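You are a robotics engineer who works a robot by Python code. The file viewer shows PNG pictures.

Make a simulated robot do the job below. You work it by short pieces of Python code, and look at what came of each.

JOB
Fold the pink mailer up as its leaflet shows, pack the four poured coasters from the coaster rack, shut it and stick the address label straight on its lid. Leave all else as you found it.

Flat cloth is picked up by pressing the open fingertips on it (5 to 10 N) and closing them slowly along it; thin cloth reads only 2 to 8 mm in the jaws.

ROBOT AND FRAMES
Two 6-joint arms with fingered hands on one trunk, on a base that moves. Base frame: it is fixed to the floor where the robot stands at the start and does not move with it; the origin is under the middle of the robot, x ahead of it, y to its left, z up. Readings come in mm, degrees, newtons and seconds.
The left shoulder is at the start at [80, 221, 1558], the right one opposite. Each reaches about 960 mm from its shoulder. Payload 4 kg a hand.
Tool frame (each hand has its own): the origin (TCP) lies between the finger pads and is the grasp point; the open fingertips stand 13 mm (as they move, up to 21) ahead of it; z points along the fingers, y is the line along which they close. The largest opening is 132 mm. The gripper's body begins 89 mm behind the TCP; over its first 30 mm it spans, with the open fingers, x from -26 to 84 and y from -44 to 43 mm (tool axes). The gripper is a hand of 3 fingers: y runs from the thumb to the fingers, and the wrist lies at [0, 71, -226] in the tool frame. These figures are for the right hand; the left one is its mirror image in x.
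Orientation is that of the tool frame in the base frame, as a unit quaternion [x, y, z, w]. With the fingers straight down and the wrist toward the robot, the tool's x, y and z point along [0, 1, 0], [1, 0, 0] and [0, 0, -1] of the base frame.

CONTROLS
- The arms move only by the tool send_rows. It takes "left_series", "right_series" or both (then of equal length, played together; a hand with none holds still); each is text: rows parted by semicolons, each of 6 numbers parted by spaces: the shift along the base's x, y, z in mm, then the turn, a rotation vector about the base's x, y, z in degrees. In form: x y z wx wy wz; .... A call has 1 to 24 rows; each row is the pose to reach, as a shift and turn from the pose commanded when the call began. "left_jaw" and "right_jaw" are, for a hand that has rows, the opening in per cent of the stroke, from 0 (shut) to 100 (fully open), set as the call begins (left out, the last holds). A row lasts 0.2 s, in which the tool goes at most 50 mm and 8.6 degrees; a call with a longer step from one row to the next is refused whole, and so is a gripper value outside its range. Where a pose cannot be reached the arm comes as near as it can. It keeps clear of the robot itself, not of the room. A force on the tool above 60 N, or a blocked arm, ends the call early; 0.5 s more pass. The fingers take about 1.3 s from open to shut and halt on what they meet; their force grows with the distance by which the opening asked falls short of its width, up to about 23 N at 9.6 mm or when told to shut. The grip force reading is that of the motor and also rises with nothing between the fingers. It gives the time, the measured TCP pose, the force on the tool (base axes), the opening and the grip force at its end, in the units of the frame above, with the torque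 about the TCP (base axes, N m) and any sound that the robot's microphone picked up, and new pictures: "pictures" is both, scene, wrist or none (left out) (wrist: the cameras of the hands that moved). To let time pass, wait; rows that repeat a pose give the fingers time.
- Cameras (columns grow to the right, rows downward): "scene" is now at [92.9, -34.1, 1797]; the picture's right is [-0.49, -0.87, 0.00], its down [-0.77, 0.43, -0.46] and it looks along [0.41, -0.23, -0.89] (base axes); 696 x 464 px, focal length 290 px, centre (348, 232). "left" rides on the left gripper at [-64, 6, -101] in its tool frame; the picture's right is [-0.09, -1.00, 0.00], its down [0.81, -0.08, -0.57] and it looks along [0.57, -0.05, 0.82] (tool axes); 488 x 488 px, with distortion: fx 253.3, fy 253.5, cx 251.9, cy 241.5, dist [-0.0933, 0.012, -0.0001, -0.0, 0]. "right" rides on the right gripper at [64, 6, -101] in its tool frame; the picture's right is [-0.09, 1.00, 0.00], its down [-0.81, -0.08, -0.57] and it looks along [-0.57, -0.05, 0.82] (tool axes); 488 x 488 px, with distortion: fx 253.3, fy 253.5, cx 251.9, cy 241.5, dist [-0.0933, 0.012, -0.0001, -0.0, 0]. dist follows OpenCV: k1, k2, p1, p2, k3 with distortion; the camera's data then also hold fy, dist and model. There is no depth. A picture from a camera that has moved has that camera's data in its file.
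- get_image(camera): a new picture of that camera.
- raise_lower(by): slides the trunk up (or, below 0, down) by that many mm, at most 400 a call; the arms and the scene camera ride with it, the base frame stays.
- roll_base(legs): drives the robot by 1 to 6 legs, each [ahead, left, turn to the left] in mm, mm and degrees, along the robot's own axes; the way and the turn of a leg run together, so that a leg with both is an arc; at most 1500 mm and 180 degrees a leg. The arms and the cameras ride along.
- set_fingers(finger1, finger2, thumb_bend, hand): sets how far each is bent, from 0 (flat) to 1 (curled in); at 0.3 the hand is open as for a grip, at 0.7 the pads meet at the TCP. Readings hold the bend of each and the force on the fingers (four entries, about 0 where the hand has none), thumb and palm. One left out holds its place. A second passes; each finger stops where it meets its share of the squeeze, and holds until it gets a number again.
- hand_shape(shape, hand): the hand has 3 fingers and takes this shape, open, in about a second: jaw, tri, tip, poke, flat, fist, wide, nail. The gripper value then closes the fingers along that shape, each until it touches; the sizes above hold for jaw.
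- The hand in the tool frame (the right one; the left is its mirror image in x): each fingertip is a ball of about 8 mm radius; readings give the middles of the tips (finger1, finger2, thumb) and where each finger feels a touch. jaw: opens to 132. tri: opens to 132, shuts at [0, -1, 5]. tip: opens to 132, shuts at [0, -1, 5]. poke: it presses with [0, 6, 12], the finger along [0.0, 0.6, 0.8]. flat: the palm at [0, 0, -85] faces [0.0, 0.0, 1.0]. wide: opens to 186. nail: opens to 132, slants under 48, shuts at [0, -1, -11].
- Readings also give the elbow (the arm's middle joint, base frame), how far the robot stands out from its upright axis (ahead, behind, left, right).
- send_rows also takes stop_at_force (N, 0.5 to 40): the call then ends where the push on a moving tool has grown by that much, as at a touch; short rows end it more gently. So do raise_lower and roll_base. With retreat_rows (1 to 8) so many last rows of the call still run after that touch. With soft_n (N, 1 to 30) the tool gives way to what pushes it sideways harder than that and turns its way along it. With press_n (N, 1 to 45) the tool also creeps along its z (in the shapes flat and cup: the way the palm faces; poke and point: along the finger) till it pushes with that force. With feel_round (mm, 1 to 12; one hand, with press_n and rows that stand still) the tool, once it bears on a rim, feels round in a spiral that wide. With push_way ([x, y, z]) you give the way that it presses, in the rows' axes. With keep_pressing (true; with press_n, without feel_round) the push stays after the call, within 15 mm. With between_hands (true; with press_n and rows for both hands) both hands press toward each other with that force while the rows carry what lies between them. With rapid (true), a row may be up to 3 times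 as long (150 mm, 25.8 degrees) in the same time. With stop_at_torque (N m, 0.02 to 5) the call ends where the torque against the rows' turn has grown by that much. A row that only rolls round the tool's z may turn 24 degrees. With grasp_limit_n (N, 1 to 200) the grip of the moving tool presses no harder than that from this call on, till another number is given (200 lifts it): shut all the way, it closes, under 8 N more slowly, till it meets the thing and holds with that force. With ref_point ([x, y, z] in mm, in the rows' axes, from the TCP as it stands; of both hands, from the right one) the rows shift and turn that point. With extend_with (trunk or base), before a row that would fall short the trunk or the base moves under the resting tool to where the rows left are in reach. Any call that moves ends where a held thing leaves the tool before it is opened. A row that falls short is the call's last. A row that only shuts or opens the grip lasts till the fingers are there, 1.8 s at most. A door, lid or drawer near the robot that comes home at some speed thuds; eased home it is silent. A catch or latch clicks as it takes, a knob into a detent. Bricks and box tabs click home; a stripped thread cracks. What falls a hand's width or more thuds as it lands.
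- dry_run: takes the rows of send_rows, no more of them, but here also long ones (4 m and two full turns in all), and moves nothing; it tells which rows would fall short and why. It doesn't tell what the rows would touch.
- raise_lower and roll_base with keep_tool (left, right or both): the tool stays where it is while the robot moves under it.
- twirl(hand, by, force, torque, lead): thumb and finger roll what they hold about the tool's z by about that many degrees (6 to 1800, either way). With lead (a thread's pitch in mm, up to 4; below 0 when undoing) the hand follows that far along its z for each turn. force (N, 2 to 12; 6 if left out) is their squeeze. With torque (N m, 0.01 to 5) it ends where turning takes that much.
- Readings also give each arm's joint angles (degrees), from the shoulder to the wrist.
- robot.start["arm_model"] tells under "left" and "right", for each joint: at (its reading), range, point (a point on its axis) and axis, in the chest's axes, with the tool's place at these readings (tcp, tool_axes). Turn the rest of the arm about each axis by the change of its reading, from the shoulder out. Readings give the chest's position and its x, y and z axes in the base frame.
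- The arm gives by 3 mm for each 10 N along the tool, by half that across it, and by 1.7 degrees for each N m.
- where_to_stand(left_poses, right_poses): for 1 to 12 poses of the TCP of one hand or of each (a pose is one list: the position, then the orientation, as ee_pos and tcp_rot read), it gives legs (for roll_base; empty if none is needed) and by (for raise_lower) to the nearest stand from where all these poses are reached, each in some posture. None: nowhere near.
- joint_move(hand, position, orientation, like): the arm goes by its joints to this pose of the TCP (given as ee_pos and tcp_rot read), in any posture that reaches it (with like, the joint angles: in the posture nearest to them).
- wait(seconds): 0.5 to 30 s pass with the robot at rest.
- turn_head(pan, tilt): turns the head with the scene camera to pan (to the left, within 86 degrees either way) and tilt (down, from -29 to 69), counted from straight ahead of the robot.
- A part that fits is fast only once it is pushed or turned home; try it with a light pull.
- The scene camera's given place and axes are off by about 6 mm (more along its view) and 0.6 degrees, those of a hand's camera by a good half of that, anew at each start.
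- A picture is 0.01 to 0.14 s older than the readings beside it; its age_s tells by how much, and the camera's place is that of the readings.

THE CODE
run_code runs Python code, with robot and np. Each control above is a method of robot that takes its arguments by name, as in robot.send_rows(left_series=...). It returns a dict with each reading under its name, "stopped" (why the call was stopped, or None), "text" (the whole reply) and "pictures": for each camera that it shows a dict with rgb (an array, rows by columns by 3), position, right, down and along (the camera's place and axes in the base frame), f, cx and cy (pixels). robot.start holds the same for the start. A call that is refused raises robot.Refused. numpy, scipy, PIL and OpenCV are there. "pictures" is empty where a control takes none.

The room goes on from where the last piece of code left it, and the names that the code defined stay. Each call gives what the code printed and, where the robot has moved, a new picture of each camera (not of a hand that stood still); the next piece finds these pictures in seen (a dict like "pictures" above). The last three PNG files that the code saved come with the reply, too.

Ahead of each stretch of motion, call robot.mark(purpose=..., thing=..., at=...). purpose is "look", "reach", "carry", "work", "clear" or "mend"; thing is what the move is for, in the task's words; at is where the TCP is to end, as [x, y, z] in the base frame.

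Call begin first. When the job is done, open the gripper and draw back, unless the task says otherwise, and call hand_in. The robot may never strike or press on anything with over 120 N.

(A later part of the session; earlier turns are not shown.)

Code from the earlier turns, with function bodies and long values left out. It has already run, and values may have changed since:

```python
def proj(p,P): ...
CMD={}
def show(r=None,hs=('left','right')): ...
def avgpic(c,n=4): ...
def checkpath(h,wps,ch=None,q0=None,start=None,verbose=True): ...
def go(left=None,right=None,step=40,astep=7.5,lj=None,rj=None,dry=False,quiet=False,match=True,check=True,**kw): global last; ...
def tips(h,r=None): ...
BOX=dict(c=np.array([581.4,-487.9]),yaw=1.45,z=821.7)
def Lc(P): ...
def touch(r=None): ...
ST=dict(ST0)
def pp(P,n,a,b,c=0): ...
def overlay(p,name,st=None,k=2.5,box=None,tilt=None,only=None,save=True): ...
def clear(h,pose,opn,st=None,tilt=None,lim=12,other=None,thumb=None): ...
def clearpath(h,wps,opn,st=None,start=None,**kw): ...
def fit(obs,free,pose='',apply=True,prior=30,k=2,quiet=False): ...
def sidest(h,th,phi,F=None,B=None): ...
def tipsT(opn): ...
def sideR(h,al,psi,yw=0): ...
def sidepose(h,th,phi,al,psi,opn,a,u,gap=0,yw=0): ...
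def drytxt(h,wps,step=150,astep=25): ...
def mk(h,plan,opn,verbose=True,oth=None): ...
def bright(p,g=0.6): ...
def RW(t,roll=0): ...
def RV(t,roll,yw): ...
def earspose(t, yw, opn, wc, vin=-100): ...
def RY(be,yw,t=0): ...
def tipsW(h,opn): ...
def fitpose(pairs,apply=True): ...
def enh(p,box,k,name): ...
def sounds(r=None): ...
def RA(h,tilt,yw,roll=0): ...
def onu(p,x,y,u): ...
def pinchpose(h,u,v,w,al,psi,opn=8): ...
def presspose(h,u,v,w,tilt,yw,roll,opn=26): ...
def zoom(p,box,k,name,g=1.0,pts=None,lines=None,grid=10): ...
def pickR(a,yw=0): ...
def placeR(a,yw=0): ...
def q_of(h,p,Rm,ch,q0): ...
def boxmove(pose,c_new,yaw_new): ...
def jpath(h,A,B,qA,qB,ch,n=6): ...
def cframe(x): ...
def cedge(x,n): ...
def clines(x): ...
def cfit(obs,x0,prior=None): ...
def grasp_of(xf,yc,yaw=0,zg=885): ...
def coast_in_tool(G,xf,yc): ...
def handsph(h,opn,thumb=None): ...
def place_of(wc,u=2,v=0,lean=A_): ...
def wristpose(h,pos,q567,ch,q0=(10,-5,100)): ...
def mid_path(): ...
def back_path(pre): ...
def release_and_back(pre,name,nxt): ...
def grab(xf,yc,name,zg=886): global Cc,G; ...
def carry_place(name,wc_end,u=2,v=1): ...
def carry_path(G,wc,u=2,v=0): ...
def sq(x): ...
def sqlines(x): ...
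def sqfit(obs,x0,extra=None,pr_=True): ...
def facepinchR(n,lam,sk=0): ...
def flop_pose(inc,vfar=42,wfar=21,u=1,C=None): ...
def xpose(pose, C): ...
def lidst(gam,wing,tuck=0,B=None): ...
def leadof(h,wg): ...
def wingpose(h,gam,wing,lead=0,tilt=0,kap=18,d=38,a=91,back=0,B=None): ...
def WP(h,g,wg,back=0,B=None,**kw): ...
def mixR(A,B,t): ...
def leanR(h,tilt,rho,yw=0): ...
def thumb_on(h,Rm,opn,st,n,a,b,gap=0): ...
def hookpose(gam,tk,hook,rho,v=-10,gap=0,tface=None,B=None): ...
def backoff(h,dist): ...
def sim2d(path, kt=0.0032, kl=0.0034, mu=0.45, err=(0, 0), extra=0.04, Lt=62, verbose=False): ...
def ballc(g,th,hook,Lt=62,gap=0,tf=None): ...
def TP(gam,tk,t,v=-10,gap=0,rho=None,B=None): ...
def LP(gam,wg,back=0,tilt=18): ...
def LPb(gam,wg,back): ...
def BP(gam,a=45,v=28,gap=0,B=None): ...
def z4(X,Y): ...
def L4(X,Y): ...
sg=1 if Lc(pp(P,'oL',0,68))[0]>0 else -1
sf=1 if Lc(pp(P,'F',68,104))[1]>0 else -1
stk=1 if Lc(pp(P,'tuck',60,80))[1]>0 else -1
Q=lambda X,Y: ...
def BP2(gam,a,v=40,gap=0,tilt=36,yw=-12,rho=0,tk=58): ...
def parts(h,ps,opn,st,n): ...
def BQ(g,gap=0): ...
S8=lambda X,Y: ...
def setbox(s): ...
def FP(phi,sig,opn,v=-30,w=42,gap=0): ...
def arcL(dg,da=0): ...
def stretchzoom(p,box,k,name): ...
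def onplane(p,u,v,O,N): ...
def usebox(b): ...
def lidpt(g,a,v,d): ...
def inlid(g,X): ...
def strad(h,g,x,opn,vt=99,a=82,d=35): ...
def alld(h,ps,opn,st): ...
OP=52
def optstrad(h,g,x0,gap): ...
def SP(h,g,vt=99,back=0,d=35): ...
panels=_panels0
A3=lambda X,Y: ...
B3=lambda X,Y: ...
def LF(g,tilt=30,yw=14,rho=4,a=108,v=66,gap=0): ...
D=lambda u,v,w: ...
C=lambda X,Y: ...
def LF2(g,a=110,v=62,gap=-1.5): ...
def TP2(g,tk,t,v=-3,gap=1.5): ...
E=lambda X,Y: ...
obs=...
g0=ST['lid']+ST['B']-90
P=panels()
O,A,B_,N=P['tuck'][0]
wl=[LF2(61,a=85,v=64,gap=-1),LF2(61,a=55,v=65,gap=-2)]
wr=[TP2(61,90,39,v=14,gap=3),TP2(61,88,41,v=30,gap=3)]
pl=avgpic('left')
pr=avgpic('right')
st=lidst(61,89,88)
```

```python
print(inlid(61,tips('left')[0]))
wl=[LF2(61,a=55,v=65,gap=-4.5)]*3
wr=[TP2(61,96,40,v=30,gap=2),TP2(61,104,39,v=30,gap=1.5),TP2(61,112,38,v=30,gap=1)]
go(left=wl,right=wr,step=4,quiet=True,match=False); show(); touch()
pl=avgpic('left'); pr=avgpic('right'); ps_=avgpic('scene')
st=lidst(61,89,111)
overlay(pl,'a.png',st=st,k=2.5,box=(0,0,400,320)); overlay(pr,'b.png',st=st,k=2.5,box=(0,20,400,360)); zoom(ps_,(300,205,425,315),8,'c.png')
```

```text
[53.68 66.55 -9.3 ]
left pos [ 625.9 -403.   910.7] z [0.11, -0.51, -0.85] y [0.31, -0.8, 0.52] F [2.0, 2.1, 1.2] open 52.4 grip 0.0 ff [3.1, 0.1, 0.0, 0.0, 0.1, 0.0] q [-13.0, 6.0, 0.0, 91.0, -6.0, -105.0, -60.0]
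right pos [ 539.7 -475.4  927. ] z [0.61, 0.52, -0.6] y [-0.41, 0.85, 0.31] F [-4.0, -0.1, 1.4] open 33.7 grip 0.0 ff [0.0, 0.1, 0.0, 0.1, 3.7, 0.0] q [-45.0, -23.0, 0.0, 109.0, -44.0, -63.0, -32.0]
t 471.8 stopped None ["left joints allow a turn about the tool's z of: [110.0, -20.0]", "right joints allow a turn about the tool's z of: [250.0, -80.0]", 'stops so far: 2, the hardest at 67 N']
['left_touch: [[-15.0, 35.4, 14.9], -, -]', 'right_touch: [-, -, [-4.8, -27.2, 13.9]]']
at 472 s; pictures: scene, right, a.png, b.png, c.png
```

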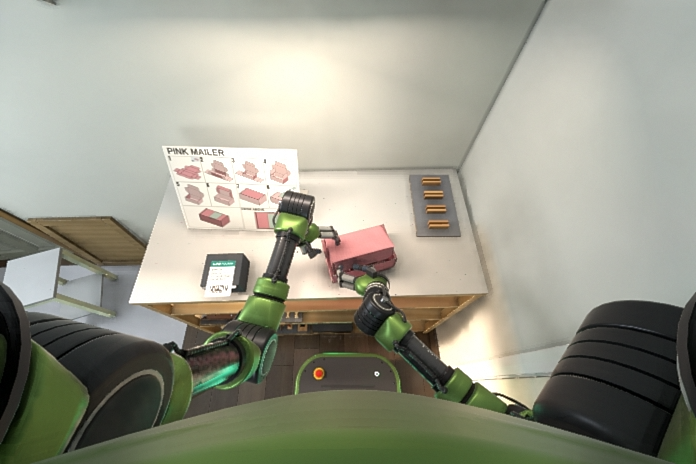

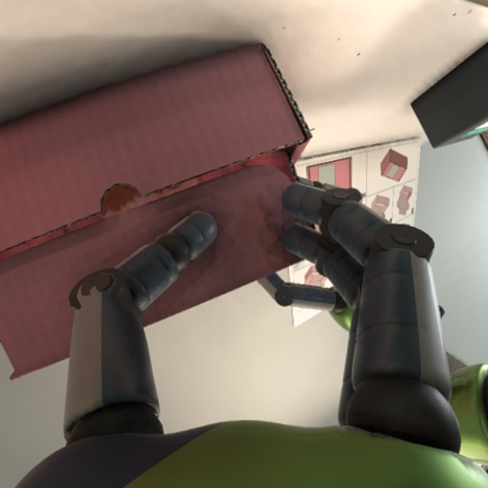

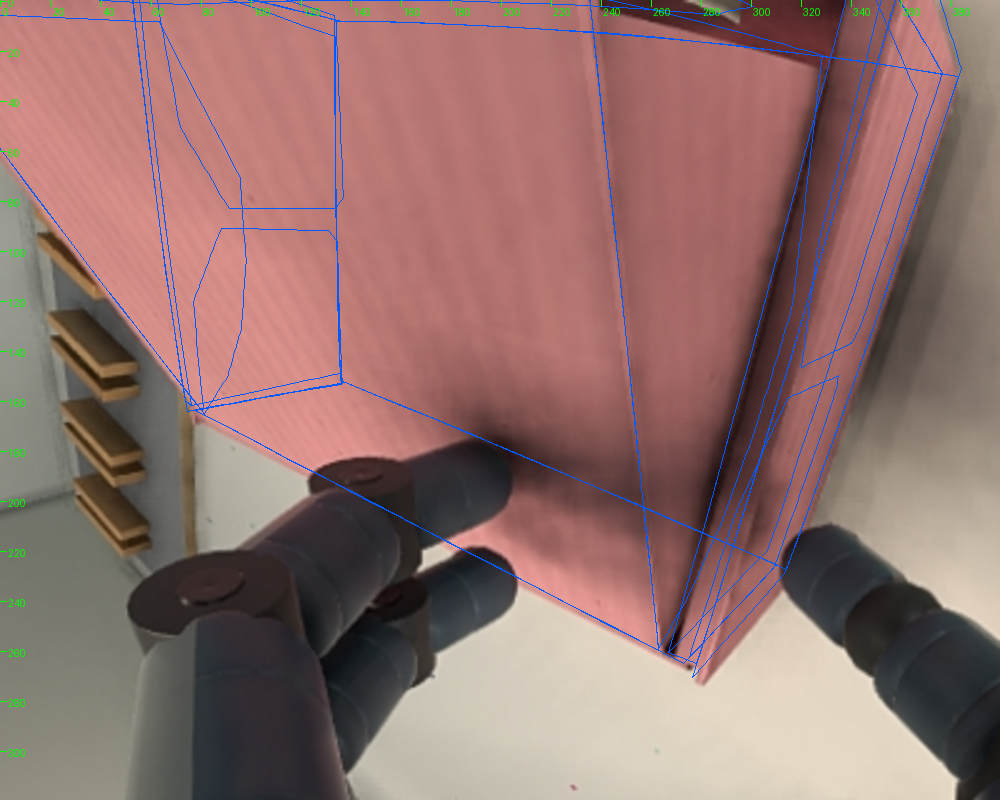

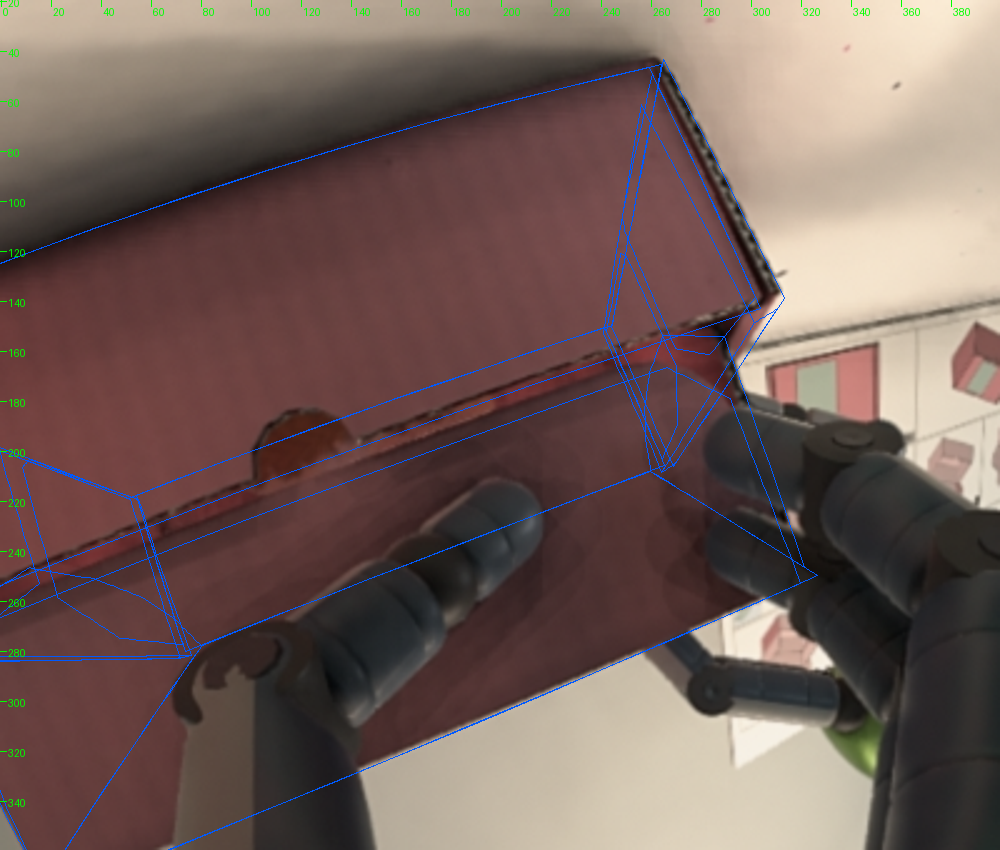

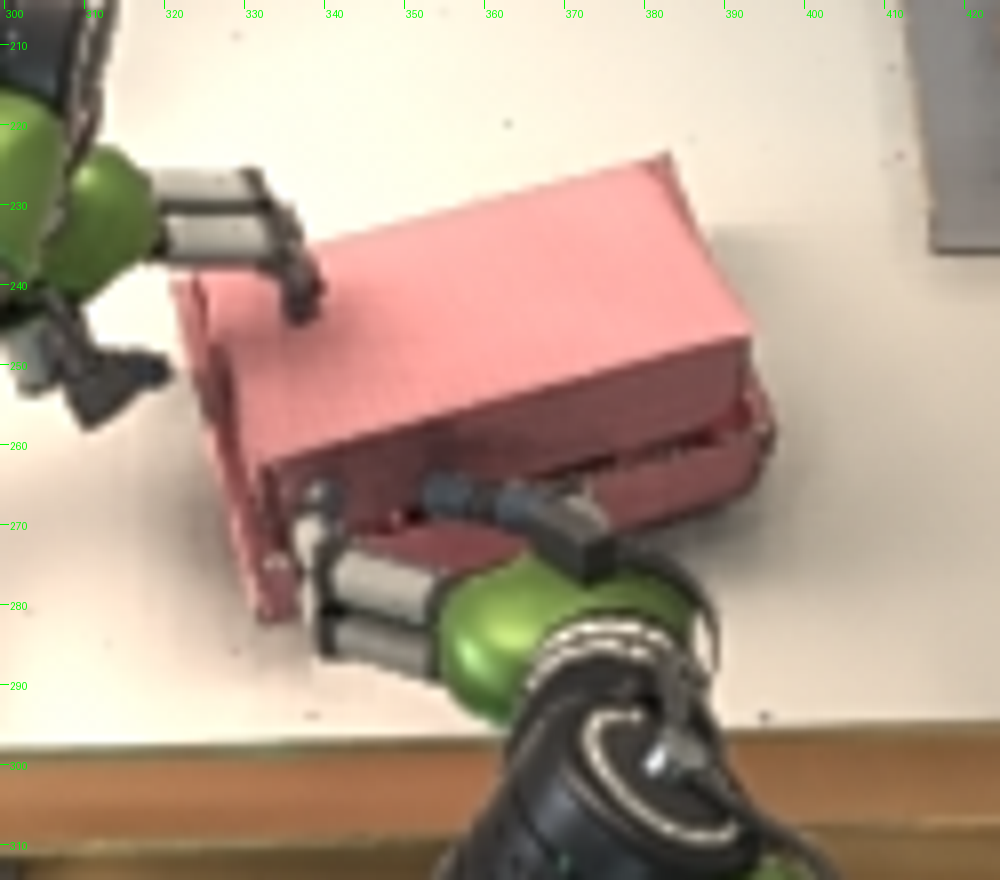

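```python
ps_=avgpic('scene',10)
overlay(ps_,'a.png',st=lidst(61,89,111),k=12,box=(320,235,400,290),only=['tuck','F']); zoom(ps_,(320,235,400,290),12,'b.png',g=.8)
# tuck tip from two views
P=panels(lidst(61,89,111))
for tk in (102,106,110,114):
    for g in (60,61.5,63):
        P=panels(lidst(g,89,tk)); a=pp(P,'tuck',60,50*stk,-3); b=pp(P,'tuck',0,50*stk,-2); c=pp(P,'tuck',48,92*stk,-3)
        print(tk,g,'tip',Lc(a).round(1),'R',((proj(pr,a)[0]-[0,20]+.5)*2.5).round(),((proj(pr,b)[0]-[0,20]+.5)*2.5).round(),'L',((proj(pl,c)[0]+.5)*2.5).round())
zoom(pl,(220,0,360,60),7,'c.png',g=.7)
```

```text
102 60 tip [-66.5  50.   76.4] R [557. 410.] [649. 662.] L [760. -96.]
102 61.5 tip [-66.6  50.   72.9] R [551. 395.] [645. 650.] L [770. -88.]
102 63 tip [-66.7  50.   69.4] R [545. 380.] [641. 637.] L [779. -80.]
106 60 tip [-62.5  50.   75. ] R [555. 411.] [649. 661.] L [757. -63.]
106 61.5 tip [-62.6  50.   71.6] R [549. 397.] [645. 649.] L [766. -56.]
106 63 tip [-62.7  50.   68.2] R [543. 383.] [641. 637.] L [775. -49.]
110 60 tip [-58.4  50.   73.9] R [553. 414.] [649. 661.] L [753. -31.]
110 61.5 tip [-58.6  50.   70.7] R [548. 400.] [645. 649.] L [762. -25.]
110 63 tip [-58.6  50.   67.4] R [542. 387.] [640. 636.] L [770. -19.]
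114 60 tip [-54.3  50.   73.1] R [552. 417.] [648. 660.] L [748.  -1.]
114 61.5 tip [-54.4  50.   70. ] R [547. 405.] [644. 648.] L [757.   4.]
114 63 tip [-54.4  50.   66.8] R [542. 392.] [640. 636.] L [766.   9.]
at 472 s; pictures: a.png, b.png, c.png
```

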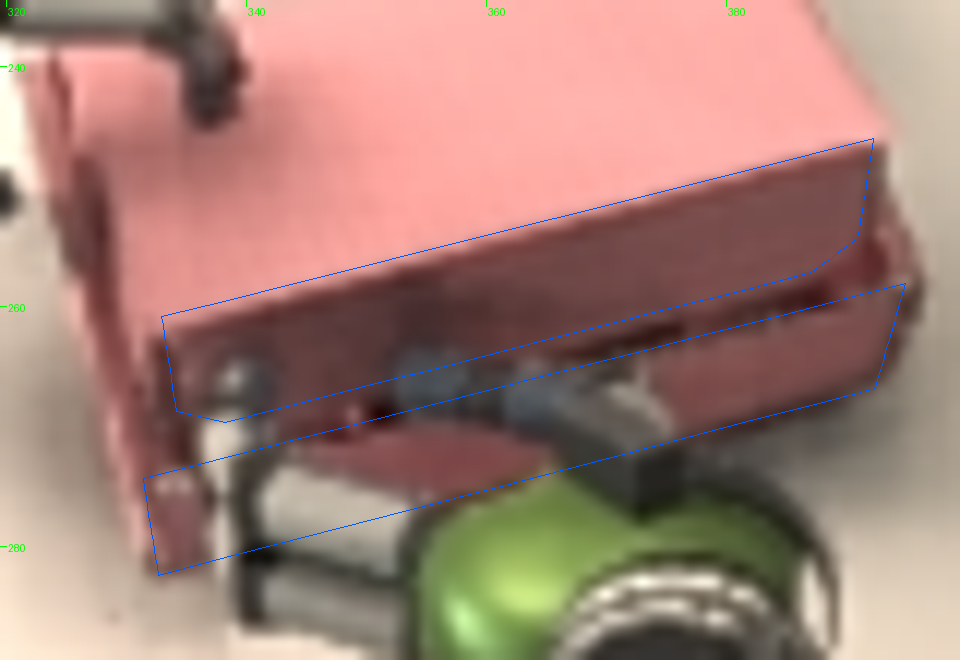

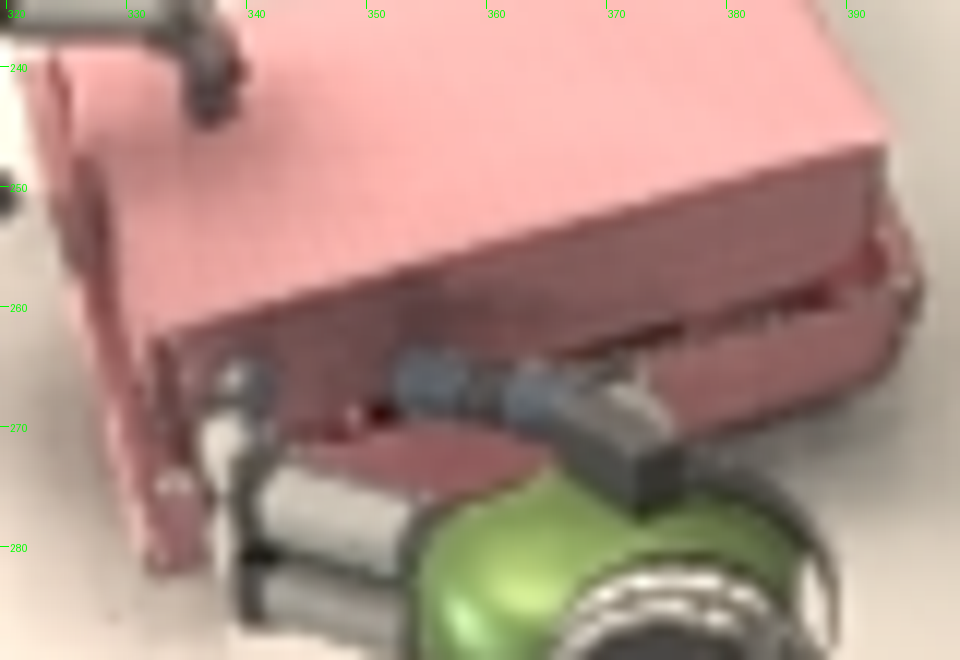

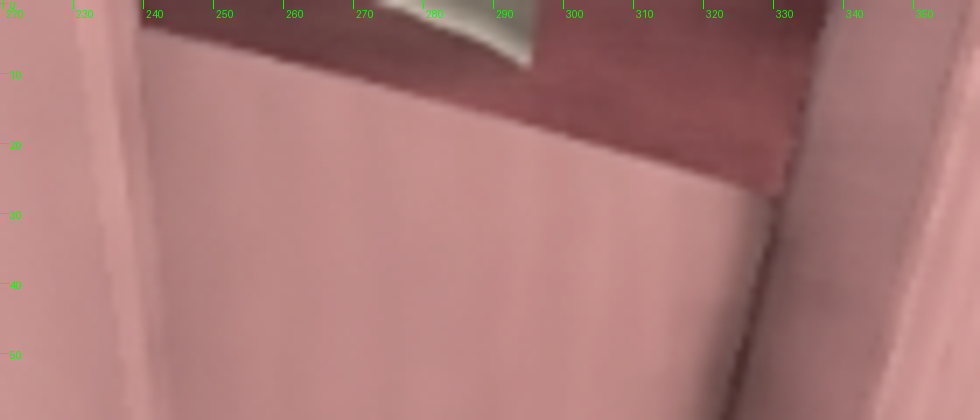

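```python
seq=[(63.5,111,37),(66,110,35.5),(69,108,34)]
robot.mark(purpose='work',thing='mailer lid with its tuck flap',at=TP2(69,108,34,v=30,gap=1)[0].round().tolist())
go(left=[LF2(g+1,a=55,v=65,gap=-5.5) for g,_,_ in seq],right=[TP2(*s,v=30,gap=1) for s in seq],step=3.5,quiet=True); show(); touch()
pl=avgpic('left'); pr=avgpic('right'); ps_=avgpic('scene')
st=lidst(69,89,108)
overlay(pl,'a.png',st=st,k=2.5,box=(0,0,400,320)); overlay(pr,'b.png',st=st,k=2.5,box=(0,20,400,360)); zoom(ps_,(300,205,425,315),8,'c.png')
```

```text
left pos [ 622.5 -404.5  904.1] z [0.11, -0.51, -0.85] y [0.31, -0.8, 0.52] F [3.3, 1.9, 5.4] open 53.9 grip 0.1 ff [6.3, 0.0, 0.1, 0.0, 0.0, 0.0] q [-13.0, 6.0, 0.0, 90.0, -5.0, -104.0, -59.0]
right pos [ 534.  -475.4  914.2] z [0.6, 0.52, -0.61] y [-0.41, 0.85, 0.32] F [-3.4, -1.7, -2.0] open 33.1 grip 0.0 ff [0.0, 0.0, 0.1, 0.0, 3.0, 0.0] q [-46.0, -23.0, 0.0, 107.0, -45.0, -62.0, -30.0]
t 473.6 stopped None ["left joints allow a turn about the tool's z of: [110.0, -30.0]", "right joints allow a turn about the tool's z of: [250.0, -80.0]", 'stops so far: 2, the hardest at 67 N']
['left_touch: [[-16.6, 36.5, 13.4], -, -]', 'right_touch: [-, -, [-4.0, -29.7, 14.6]]']
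at 474 s; pictures: scene, right, left, a.png, b.png, c.png
```

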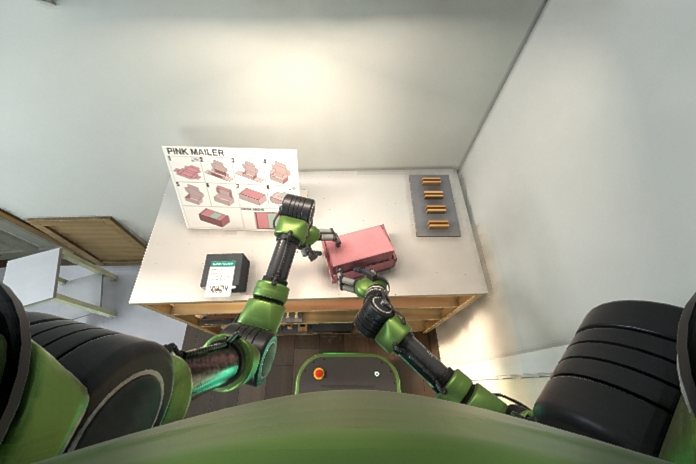

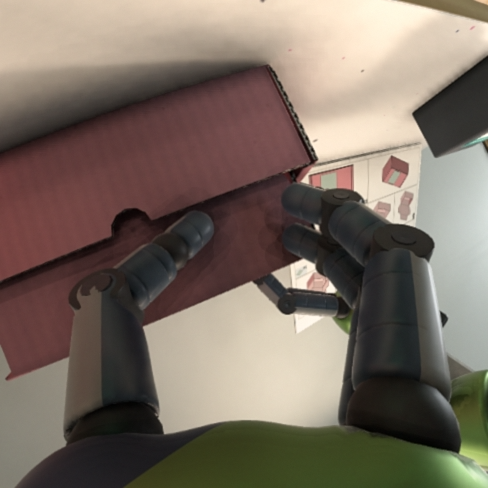

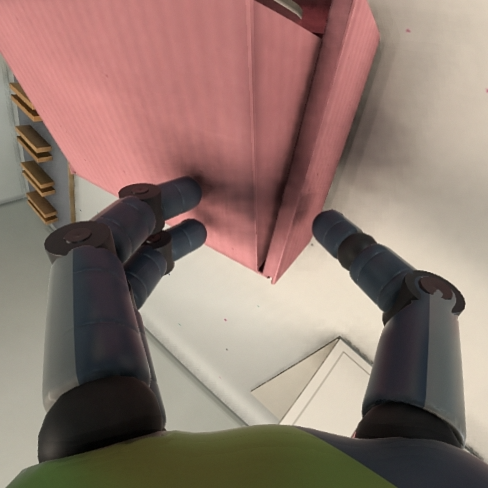

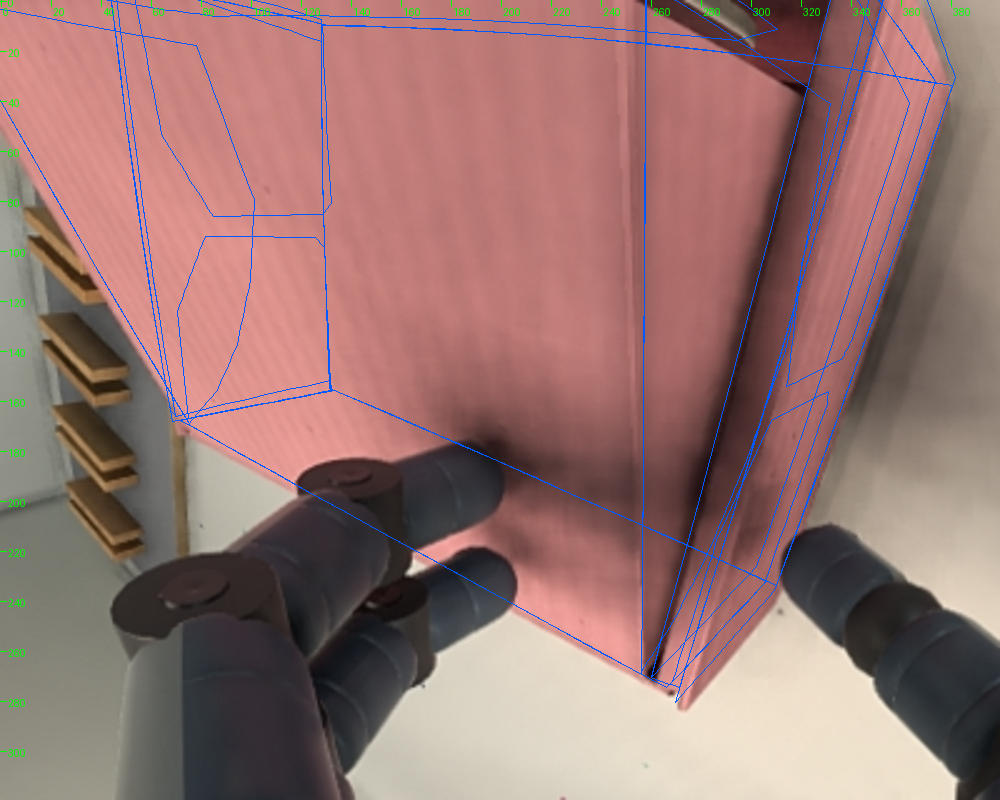

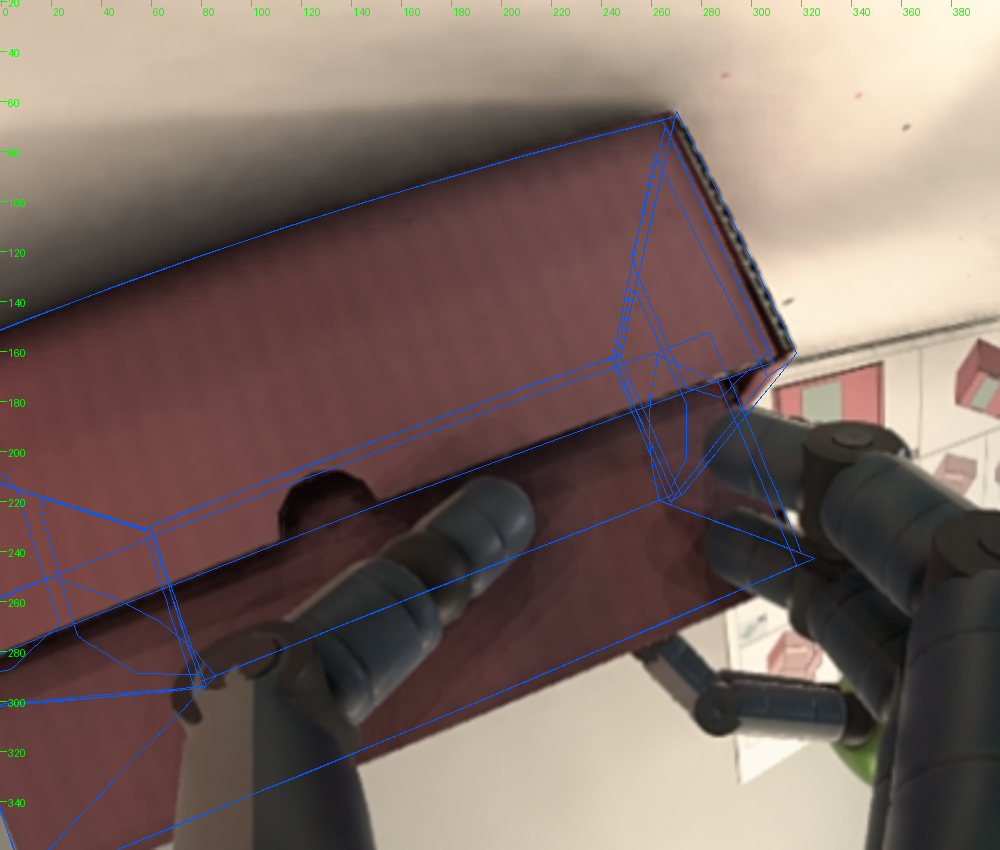

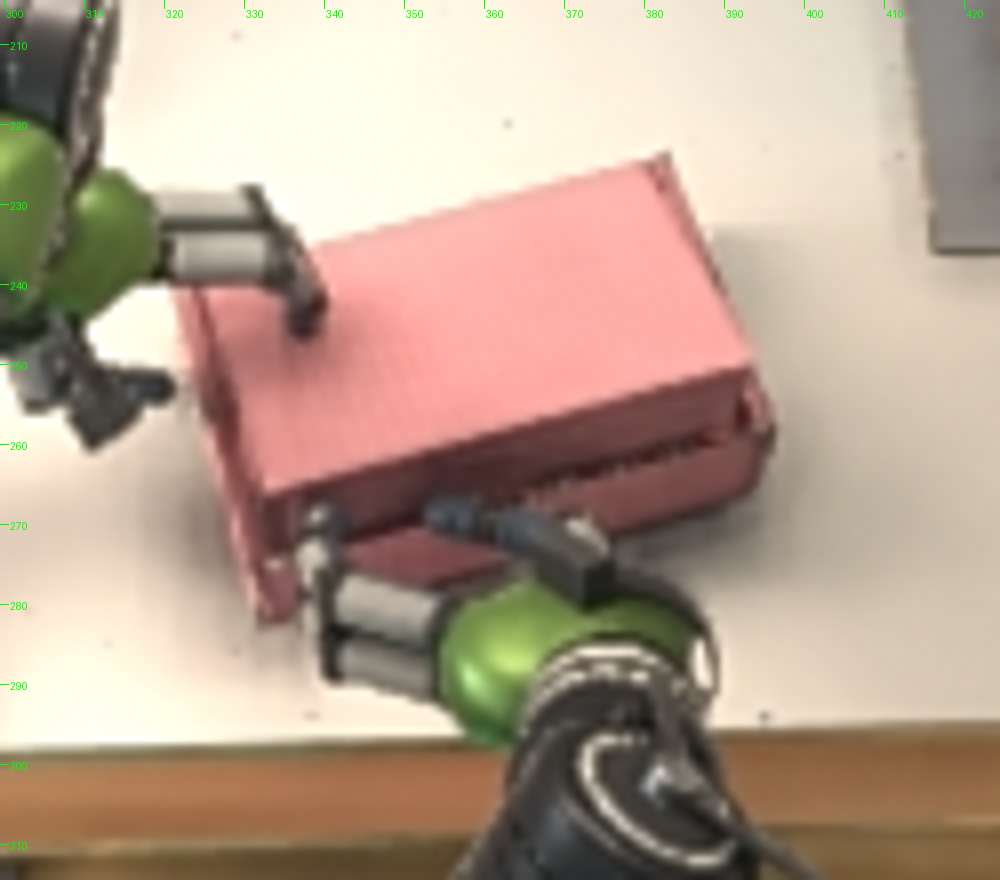

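```python
ST.update(lidst(68,89,104))
Rp=leanR('right',28,14)
def PP(g,a=114,v=-12,gap=0): return thumb_on('right',Rp,34,lidst(g,89,100),'lid',a,v,gap)
p0,R0=CMD['right']
e1=(p0+D(-14,-2,6),R0,6)
e2=(p0+D(-12,-20,52),mixR(R0,Rp,.5))
e3=PP(68,a=124,gap=16)
e4=PP(68,gap=3)
wr=[e1,e2,e3,e4]
print([Lc(w[0]).round() for w in wr])
clearpath('right',wr[1:],34,start=e1[:2],other=(CMD['left'],OP),lim=20); checkpath('right',[w[:2] for w in wr]+[PP(80),PP(90)])
for g in (75,82,90): print(clear('right',PP(g),34,lidst(g,89,92),other=(CMD['left'],OP),lim=15))
```

```text
[array([-89.,  50.,  98.]), array([-87.,  32., 144.]), array([-42.,   9., 155.]), array([-38.,   9., 139.])]
right clear {'lid': (3, 'thT', 12), 'tuck': (9, 'thT', 7)} of 13
right worst 0.0 end q [-21.  -6.   0. 105. -13. -86. -83.] min [-46. -25.   0. 105. -45. -96. -85.] max [-21.  -3.   0. 121. -13. -62. -30.]
{'lid': (0, 'thT'), 'tuck': (9, 'thT')}
{'lid': (0, 'thT'), 'tuck': (9, 'thT')}
{'F': (10, 'thT'), 'lid': (0, 'thT'), 'tuck': (9, 'thT')}
at 474 s; pictures: none, as the robot has not moved
```

```python
robot.mark(purpose='reach',thing='mailer lid',at=e4[0].round().tolist())
go(right=wr,step=20,quiet=True); show(); 
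robot.mark(purpose='work',thing='mailer lid',at=PP(90)[0].round().tolist())
pL,RL=CMD['left']
go(left=[(pL+D(0,10,14),RL),(pL+D(-20,45,55),RL)],right=[PP(74),PP(80),PP(86),PP(91)],step=6,stop_at_force=10,quiet=True); show(); touch(); print(sounds())
pl=avgpic('left'); pr=avgpic('right'); ps_=avgpic('scene')
st=lidst(90,89,92)
overlay(pl,'a.png',st=st,k=2); overlay(pr,'b.png',st=st,k=2); zoom(ps_,(300,205,425,315),8,'c.png')
```

```text
left pos [ 621.5 -404.4  902.6] z [0.11, -0.51, -0.85] y [0.31, -0.8, 0.52] F [3.1, -0.5, 3.6] open 52.7 grip 0.0 ff [4.5, 0.0, 0.0, 0.0, 0.0, 0.0] q [-13.0, 5.0, 0.0, 91.0, -6.0, -104.0, -59.0]
right pos [ 581.9 -508.1  961.7] z [0.09, 0.51, -0.86] y [-0.34, 0.82, 0.45] F [1.0, -0.9, -0.3] open 32.7 grip 0.1 ff [0.1, 0.0, 0.0, 0.0, 0.1, 0.0] q [-22.0, -4.0, 0.0, 110.0, -14.0, -94.0, -84.0]
t 476.3 stopped None ["right joints allow a turn about the tool's z of: [30.0, -80.0]", 'stops so far: 2, the hardest at 67 N']
left pos [ 589.4 -366.9  958.6] z [0.11, -0.51, -0.86] y [0.31, -0.8, 0.51] F [-0.8, -0.4, 0.6] open 52.5 grip 0.1 ff [0.1, 0.1, 0.1, 0.0, 0.1, 0.0] q [-8.0, 0.0, 0.0, 106.0, -7.0, -114.0, -65.0]
right pos [ 569.3 -510.9  916.5] z [0.09, 0.51, -0.86] y [-0.34, 0.83, 0.45] F [1.5, 0.4, 3.0] open 33.7 grip 0.0 ff [0.0, 0.0, 0.1, 0.0, 2.6, 0.0] q [-22.0, -6.0, 0.0, 105.0, -14.0, -86.0, -82.0]
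t 479.7 stopped None ["left joints allow a turn about the tool's z of: [100.0, 0.0]", "right joints allow a turn about the tool's z of: [50.0, -70.0]", 'stops so far: 2, the hardest at 67 N']
['right_touch: [-, -, [4.5, -27.9, 15.3]]']
[]
at 480 s; pictures: scene, right, left, a.png, b.png, c.png
```

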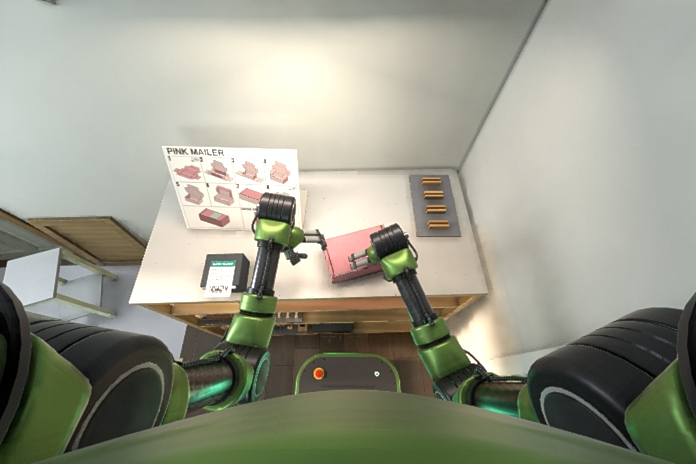

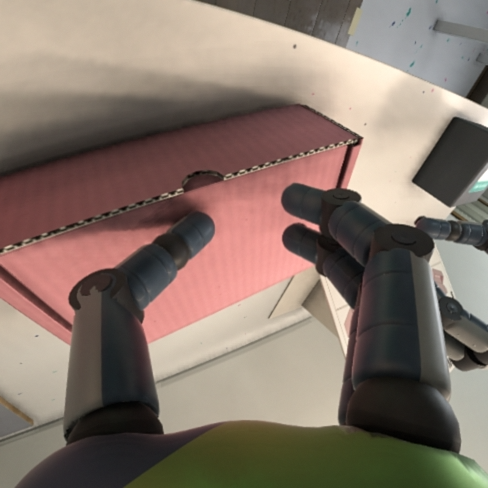

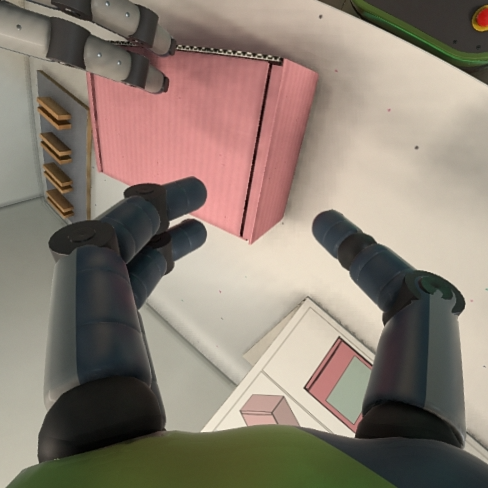

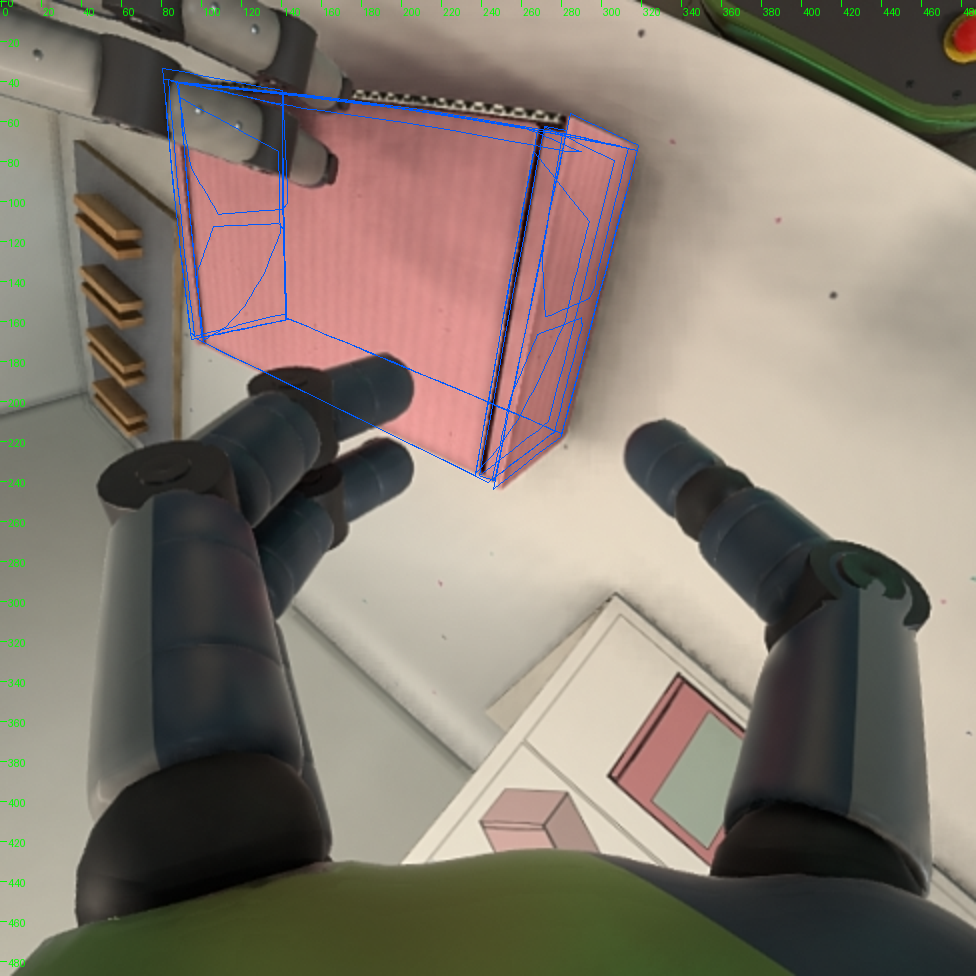

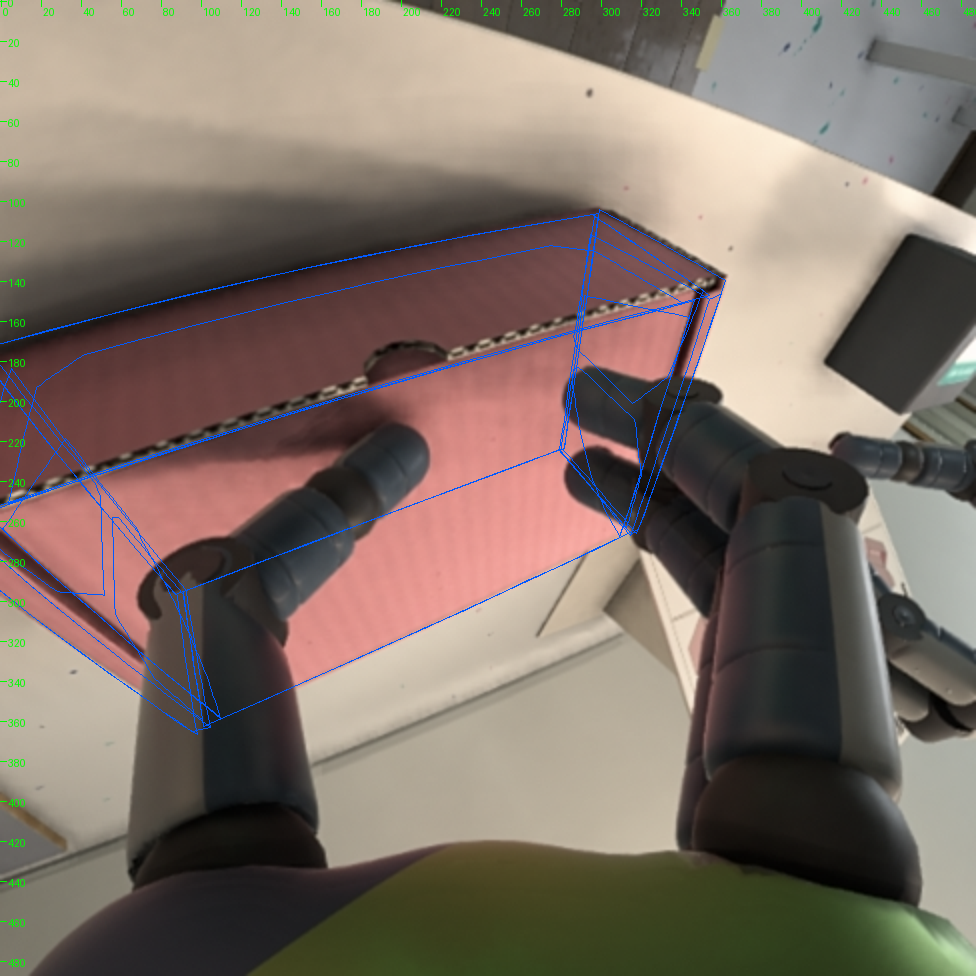

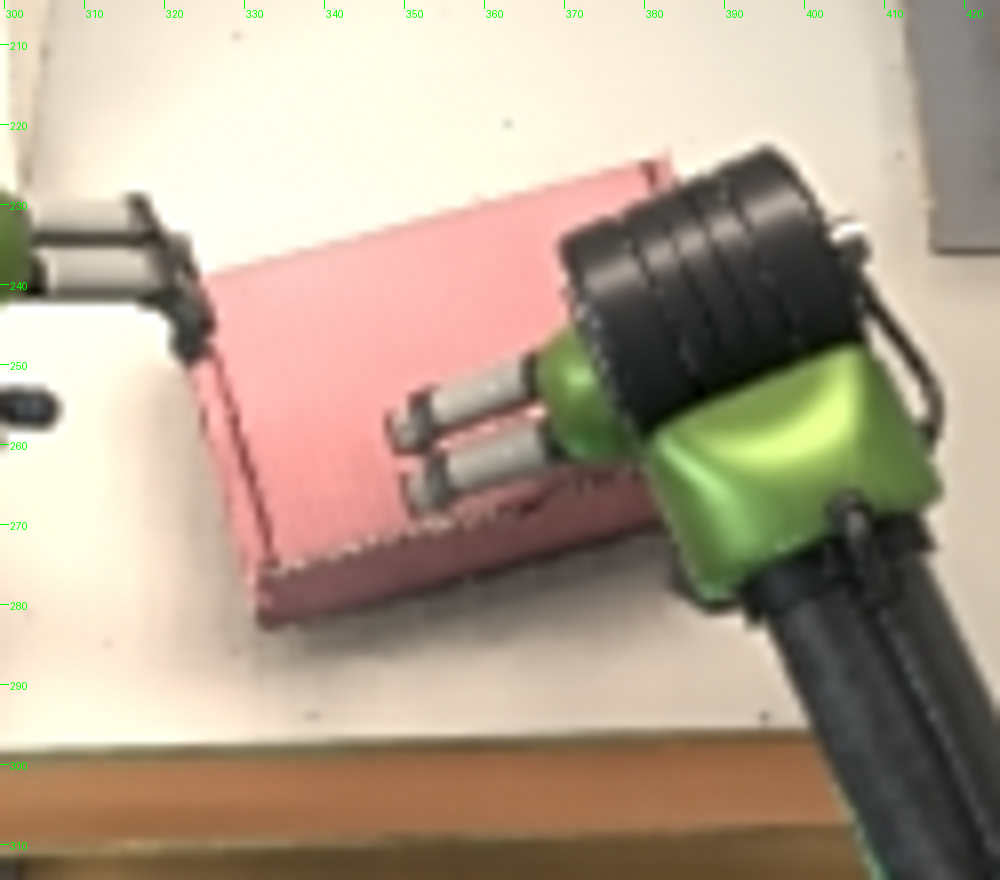

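```python
p0,R0=CMD['right']
go(right=[(p0+[0,0,-7],R0)],step=1.2,stop_at_force=6,quiet=True,check=False); show(hs=['right']); print(sounds())
pl=avgpic('left'); pr=avgpic('right')
zoom(pl,(80,30,330,250),4,'a.png',grid=20); zoom(pr,(0,90,380,330),3,'b.png',grid=20)
print(inlid(90,tips('right')[2]))
```

```text
right pos [ 568.  -510.6  912.6] z [0.09, 0.5, -0.86] y [-0.34, 0.83, 0.45] F [-0.9, 0.3, 3.9] open 33.7 grip 0.0 ff [0.0, 0.0, 0.1, 0.1, 3.4, 0.0] q [-22.0, -6.0, 0.0, 105.0, -14.0, -86.0, -82.0]
t 481.7 stopped stopped in row 6 (right hand): the force on the tool changed by as much as was asked; the commanded pose now lies on the row's line, as far along as the tool got ["right joints allow a turn about the tool's z of: [50.0, -70.0]", 'stops so far: 2, the hardest at 67 N', "stopped in row 6 (right hand): the force on the tool changed by as much as was asked; the commanded pose now lies on the row's line, as far along as the tool got"]
[]
[116.41 -11.24  -7.01]
at 482 s; pictures: scene, right, a.png, b.png
```

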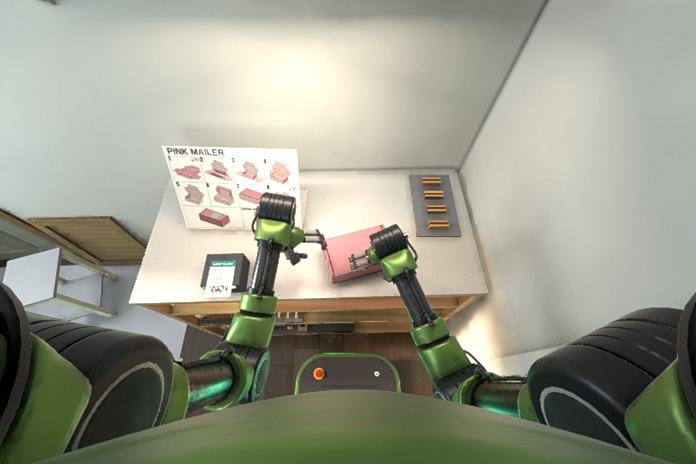

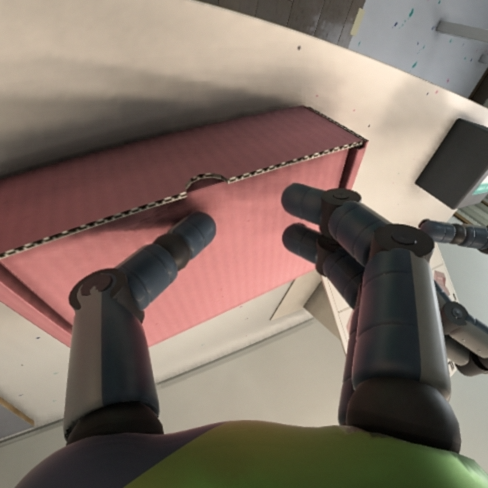

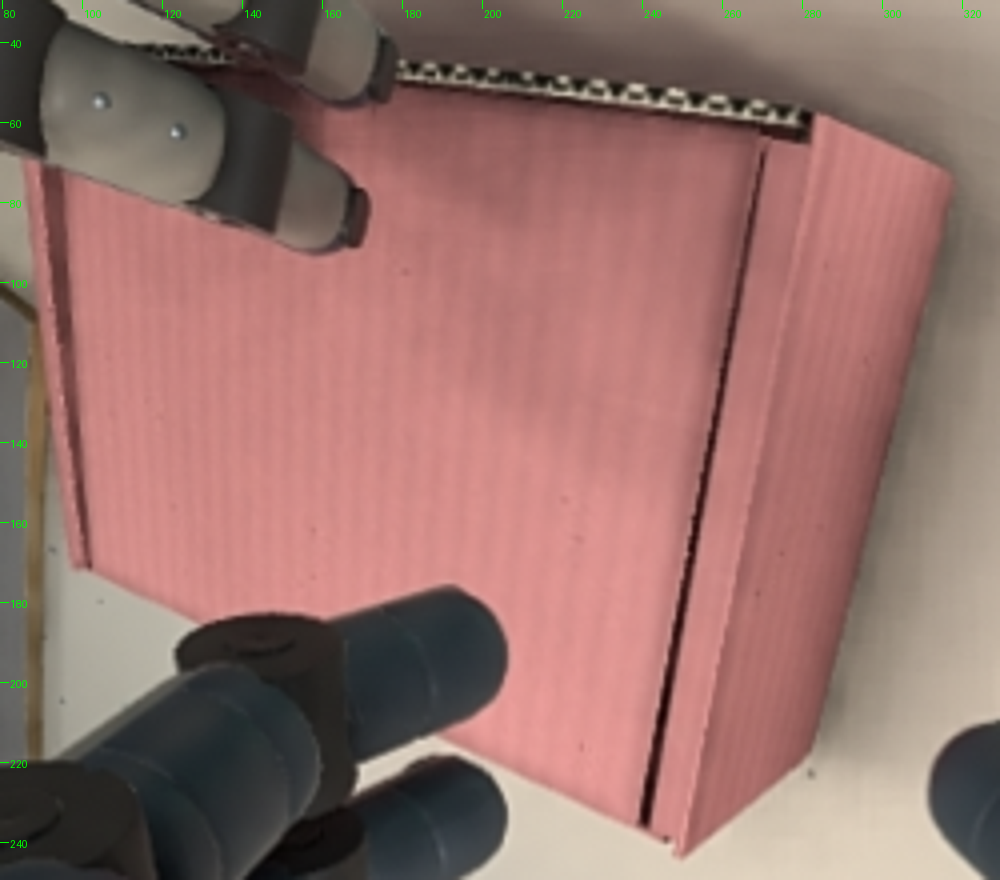

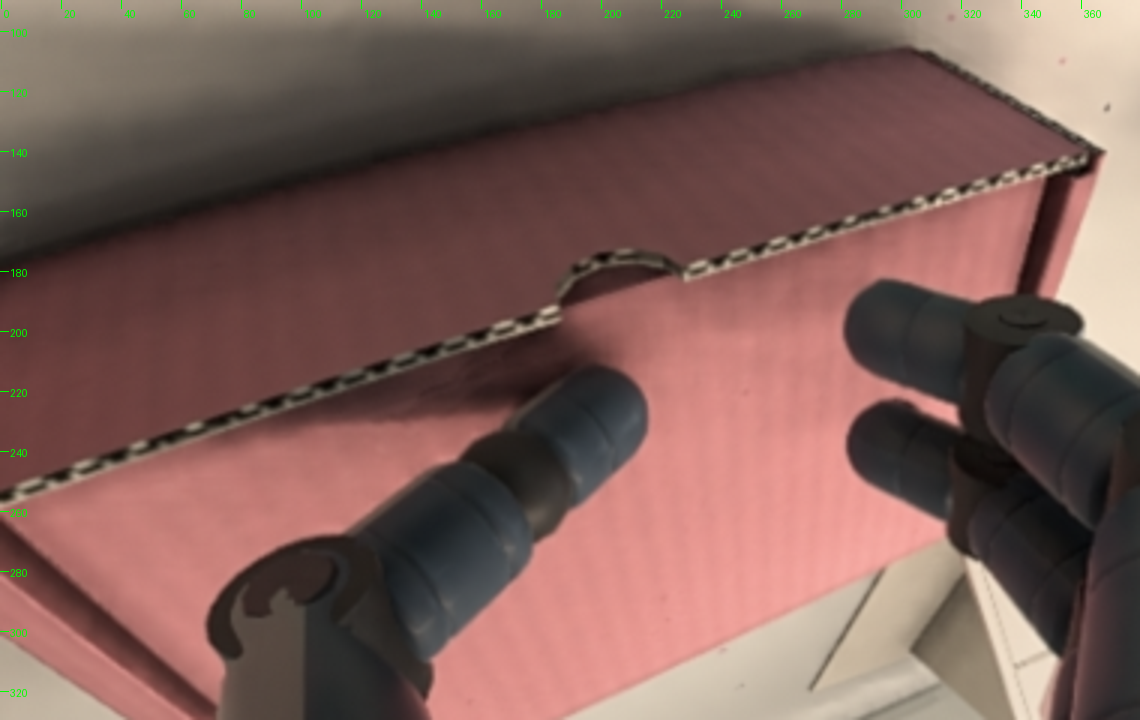

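```python
p0,R0=CMD['right']
up=(p0+D(-5,-25,60),R0)
robot.mark(purpose='clear',thing='mailer lid',at=up[0].round().tolist())
try:
    go(right=[(p0+[0,0,12],R0,4),up+(20,)],quiet=True,check=False)
except RuntimeError as e: print(e)
show(hs=['right']); print(sounds())
pl=avgpic('left'); pr=avgpic('right'); ps_=avgpic('scene',10)
zoom(pl,(80,30,330,250),4,'a.png',grid=20); zoom(pr,(0,60,380,330),3,'b.png',grid=20); zoom(ps_,(190,240,270,310),12,'c.png')
```

```text
right pos [ 571.4 -535.9  969.8] z [0.09, 0.5, -0.86] y [-0.34, 0.83, 0.45] F [0.0, 0.4, 0.1] open 32.9 grip 0.1 ff [0.0, 0.1, 0.0, 0.0, 0.0, 0.0] q [-18.0, -6.0, 0.0, 114.0, -13.0, -94.0, -88.0]
t 483.4 stopped None ["right joints allow a turn about the tool's z of: [30.0, -70.0]", 'stops so far: 2, the hardest at 67 N']
[]
at 483 s; pictures: scene, right, a.png, b.png, c.png
```

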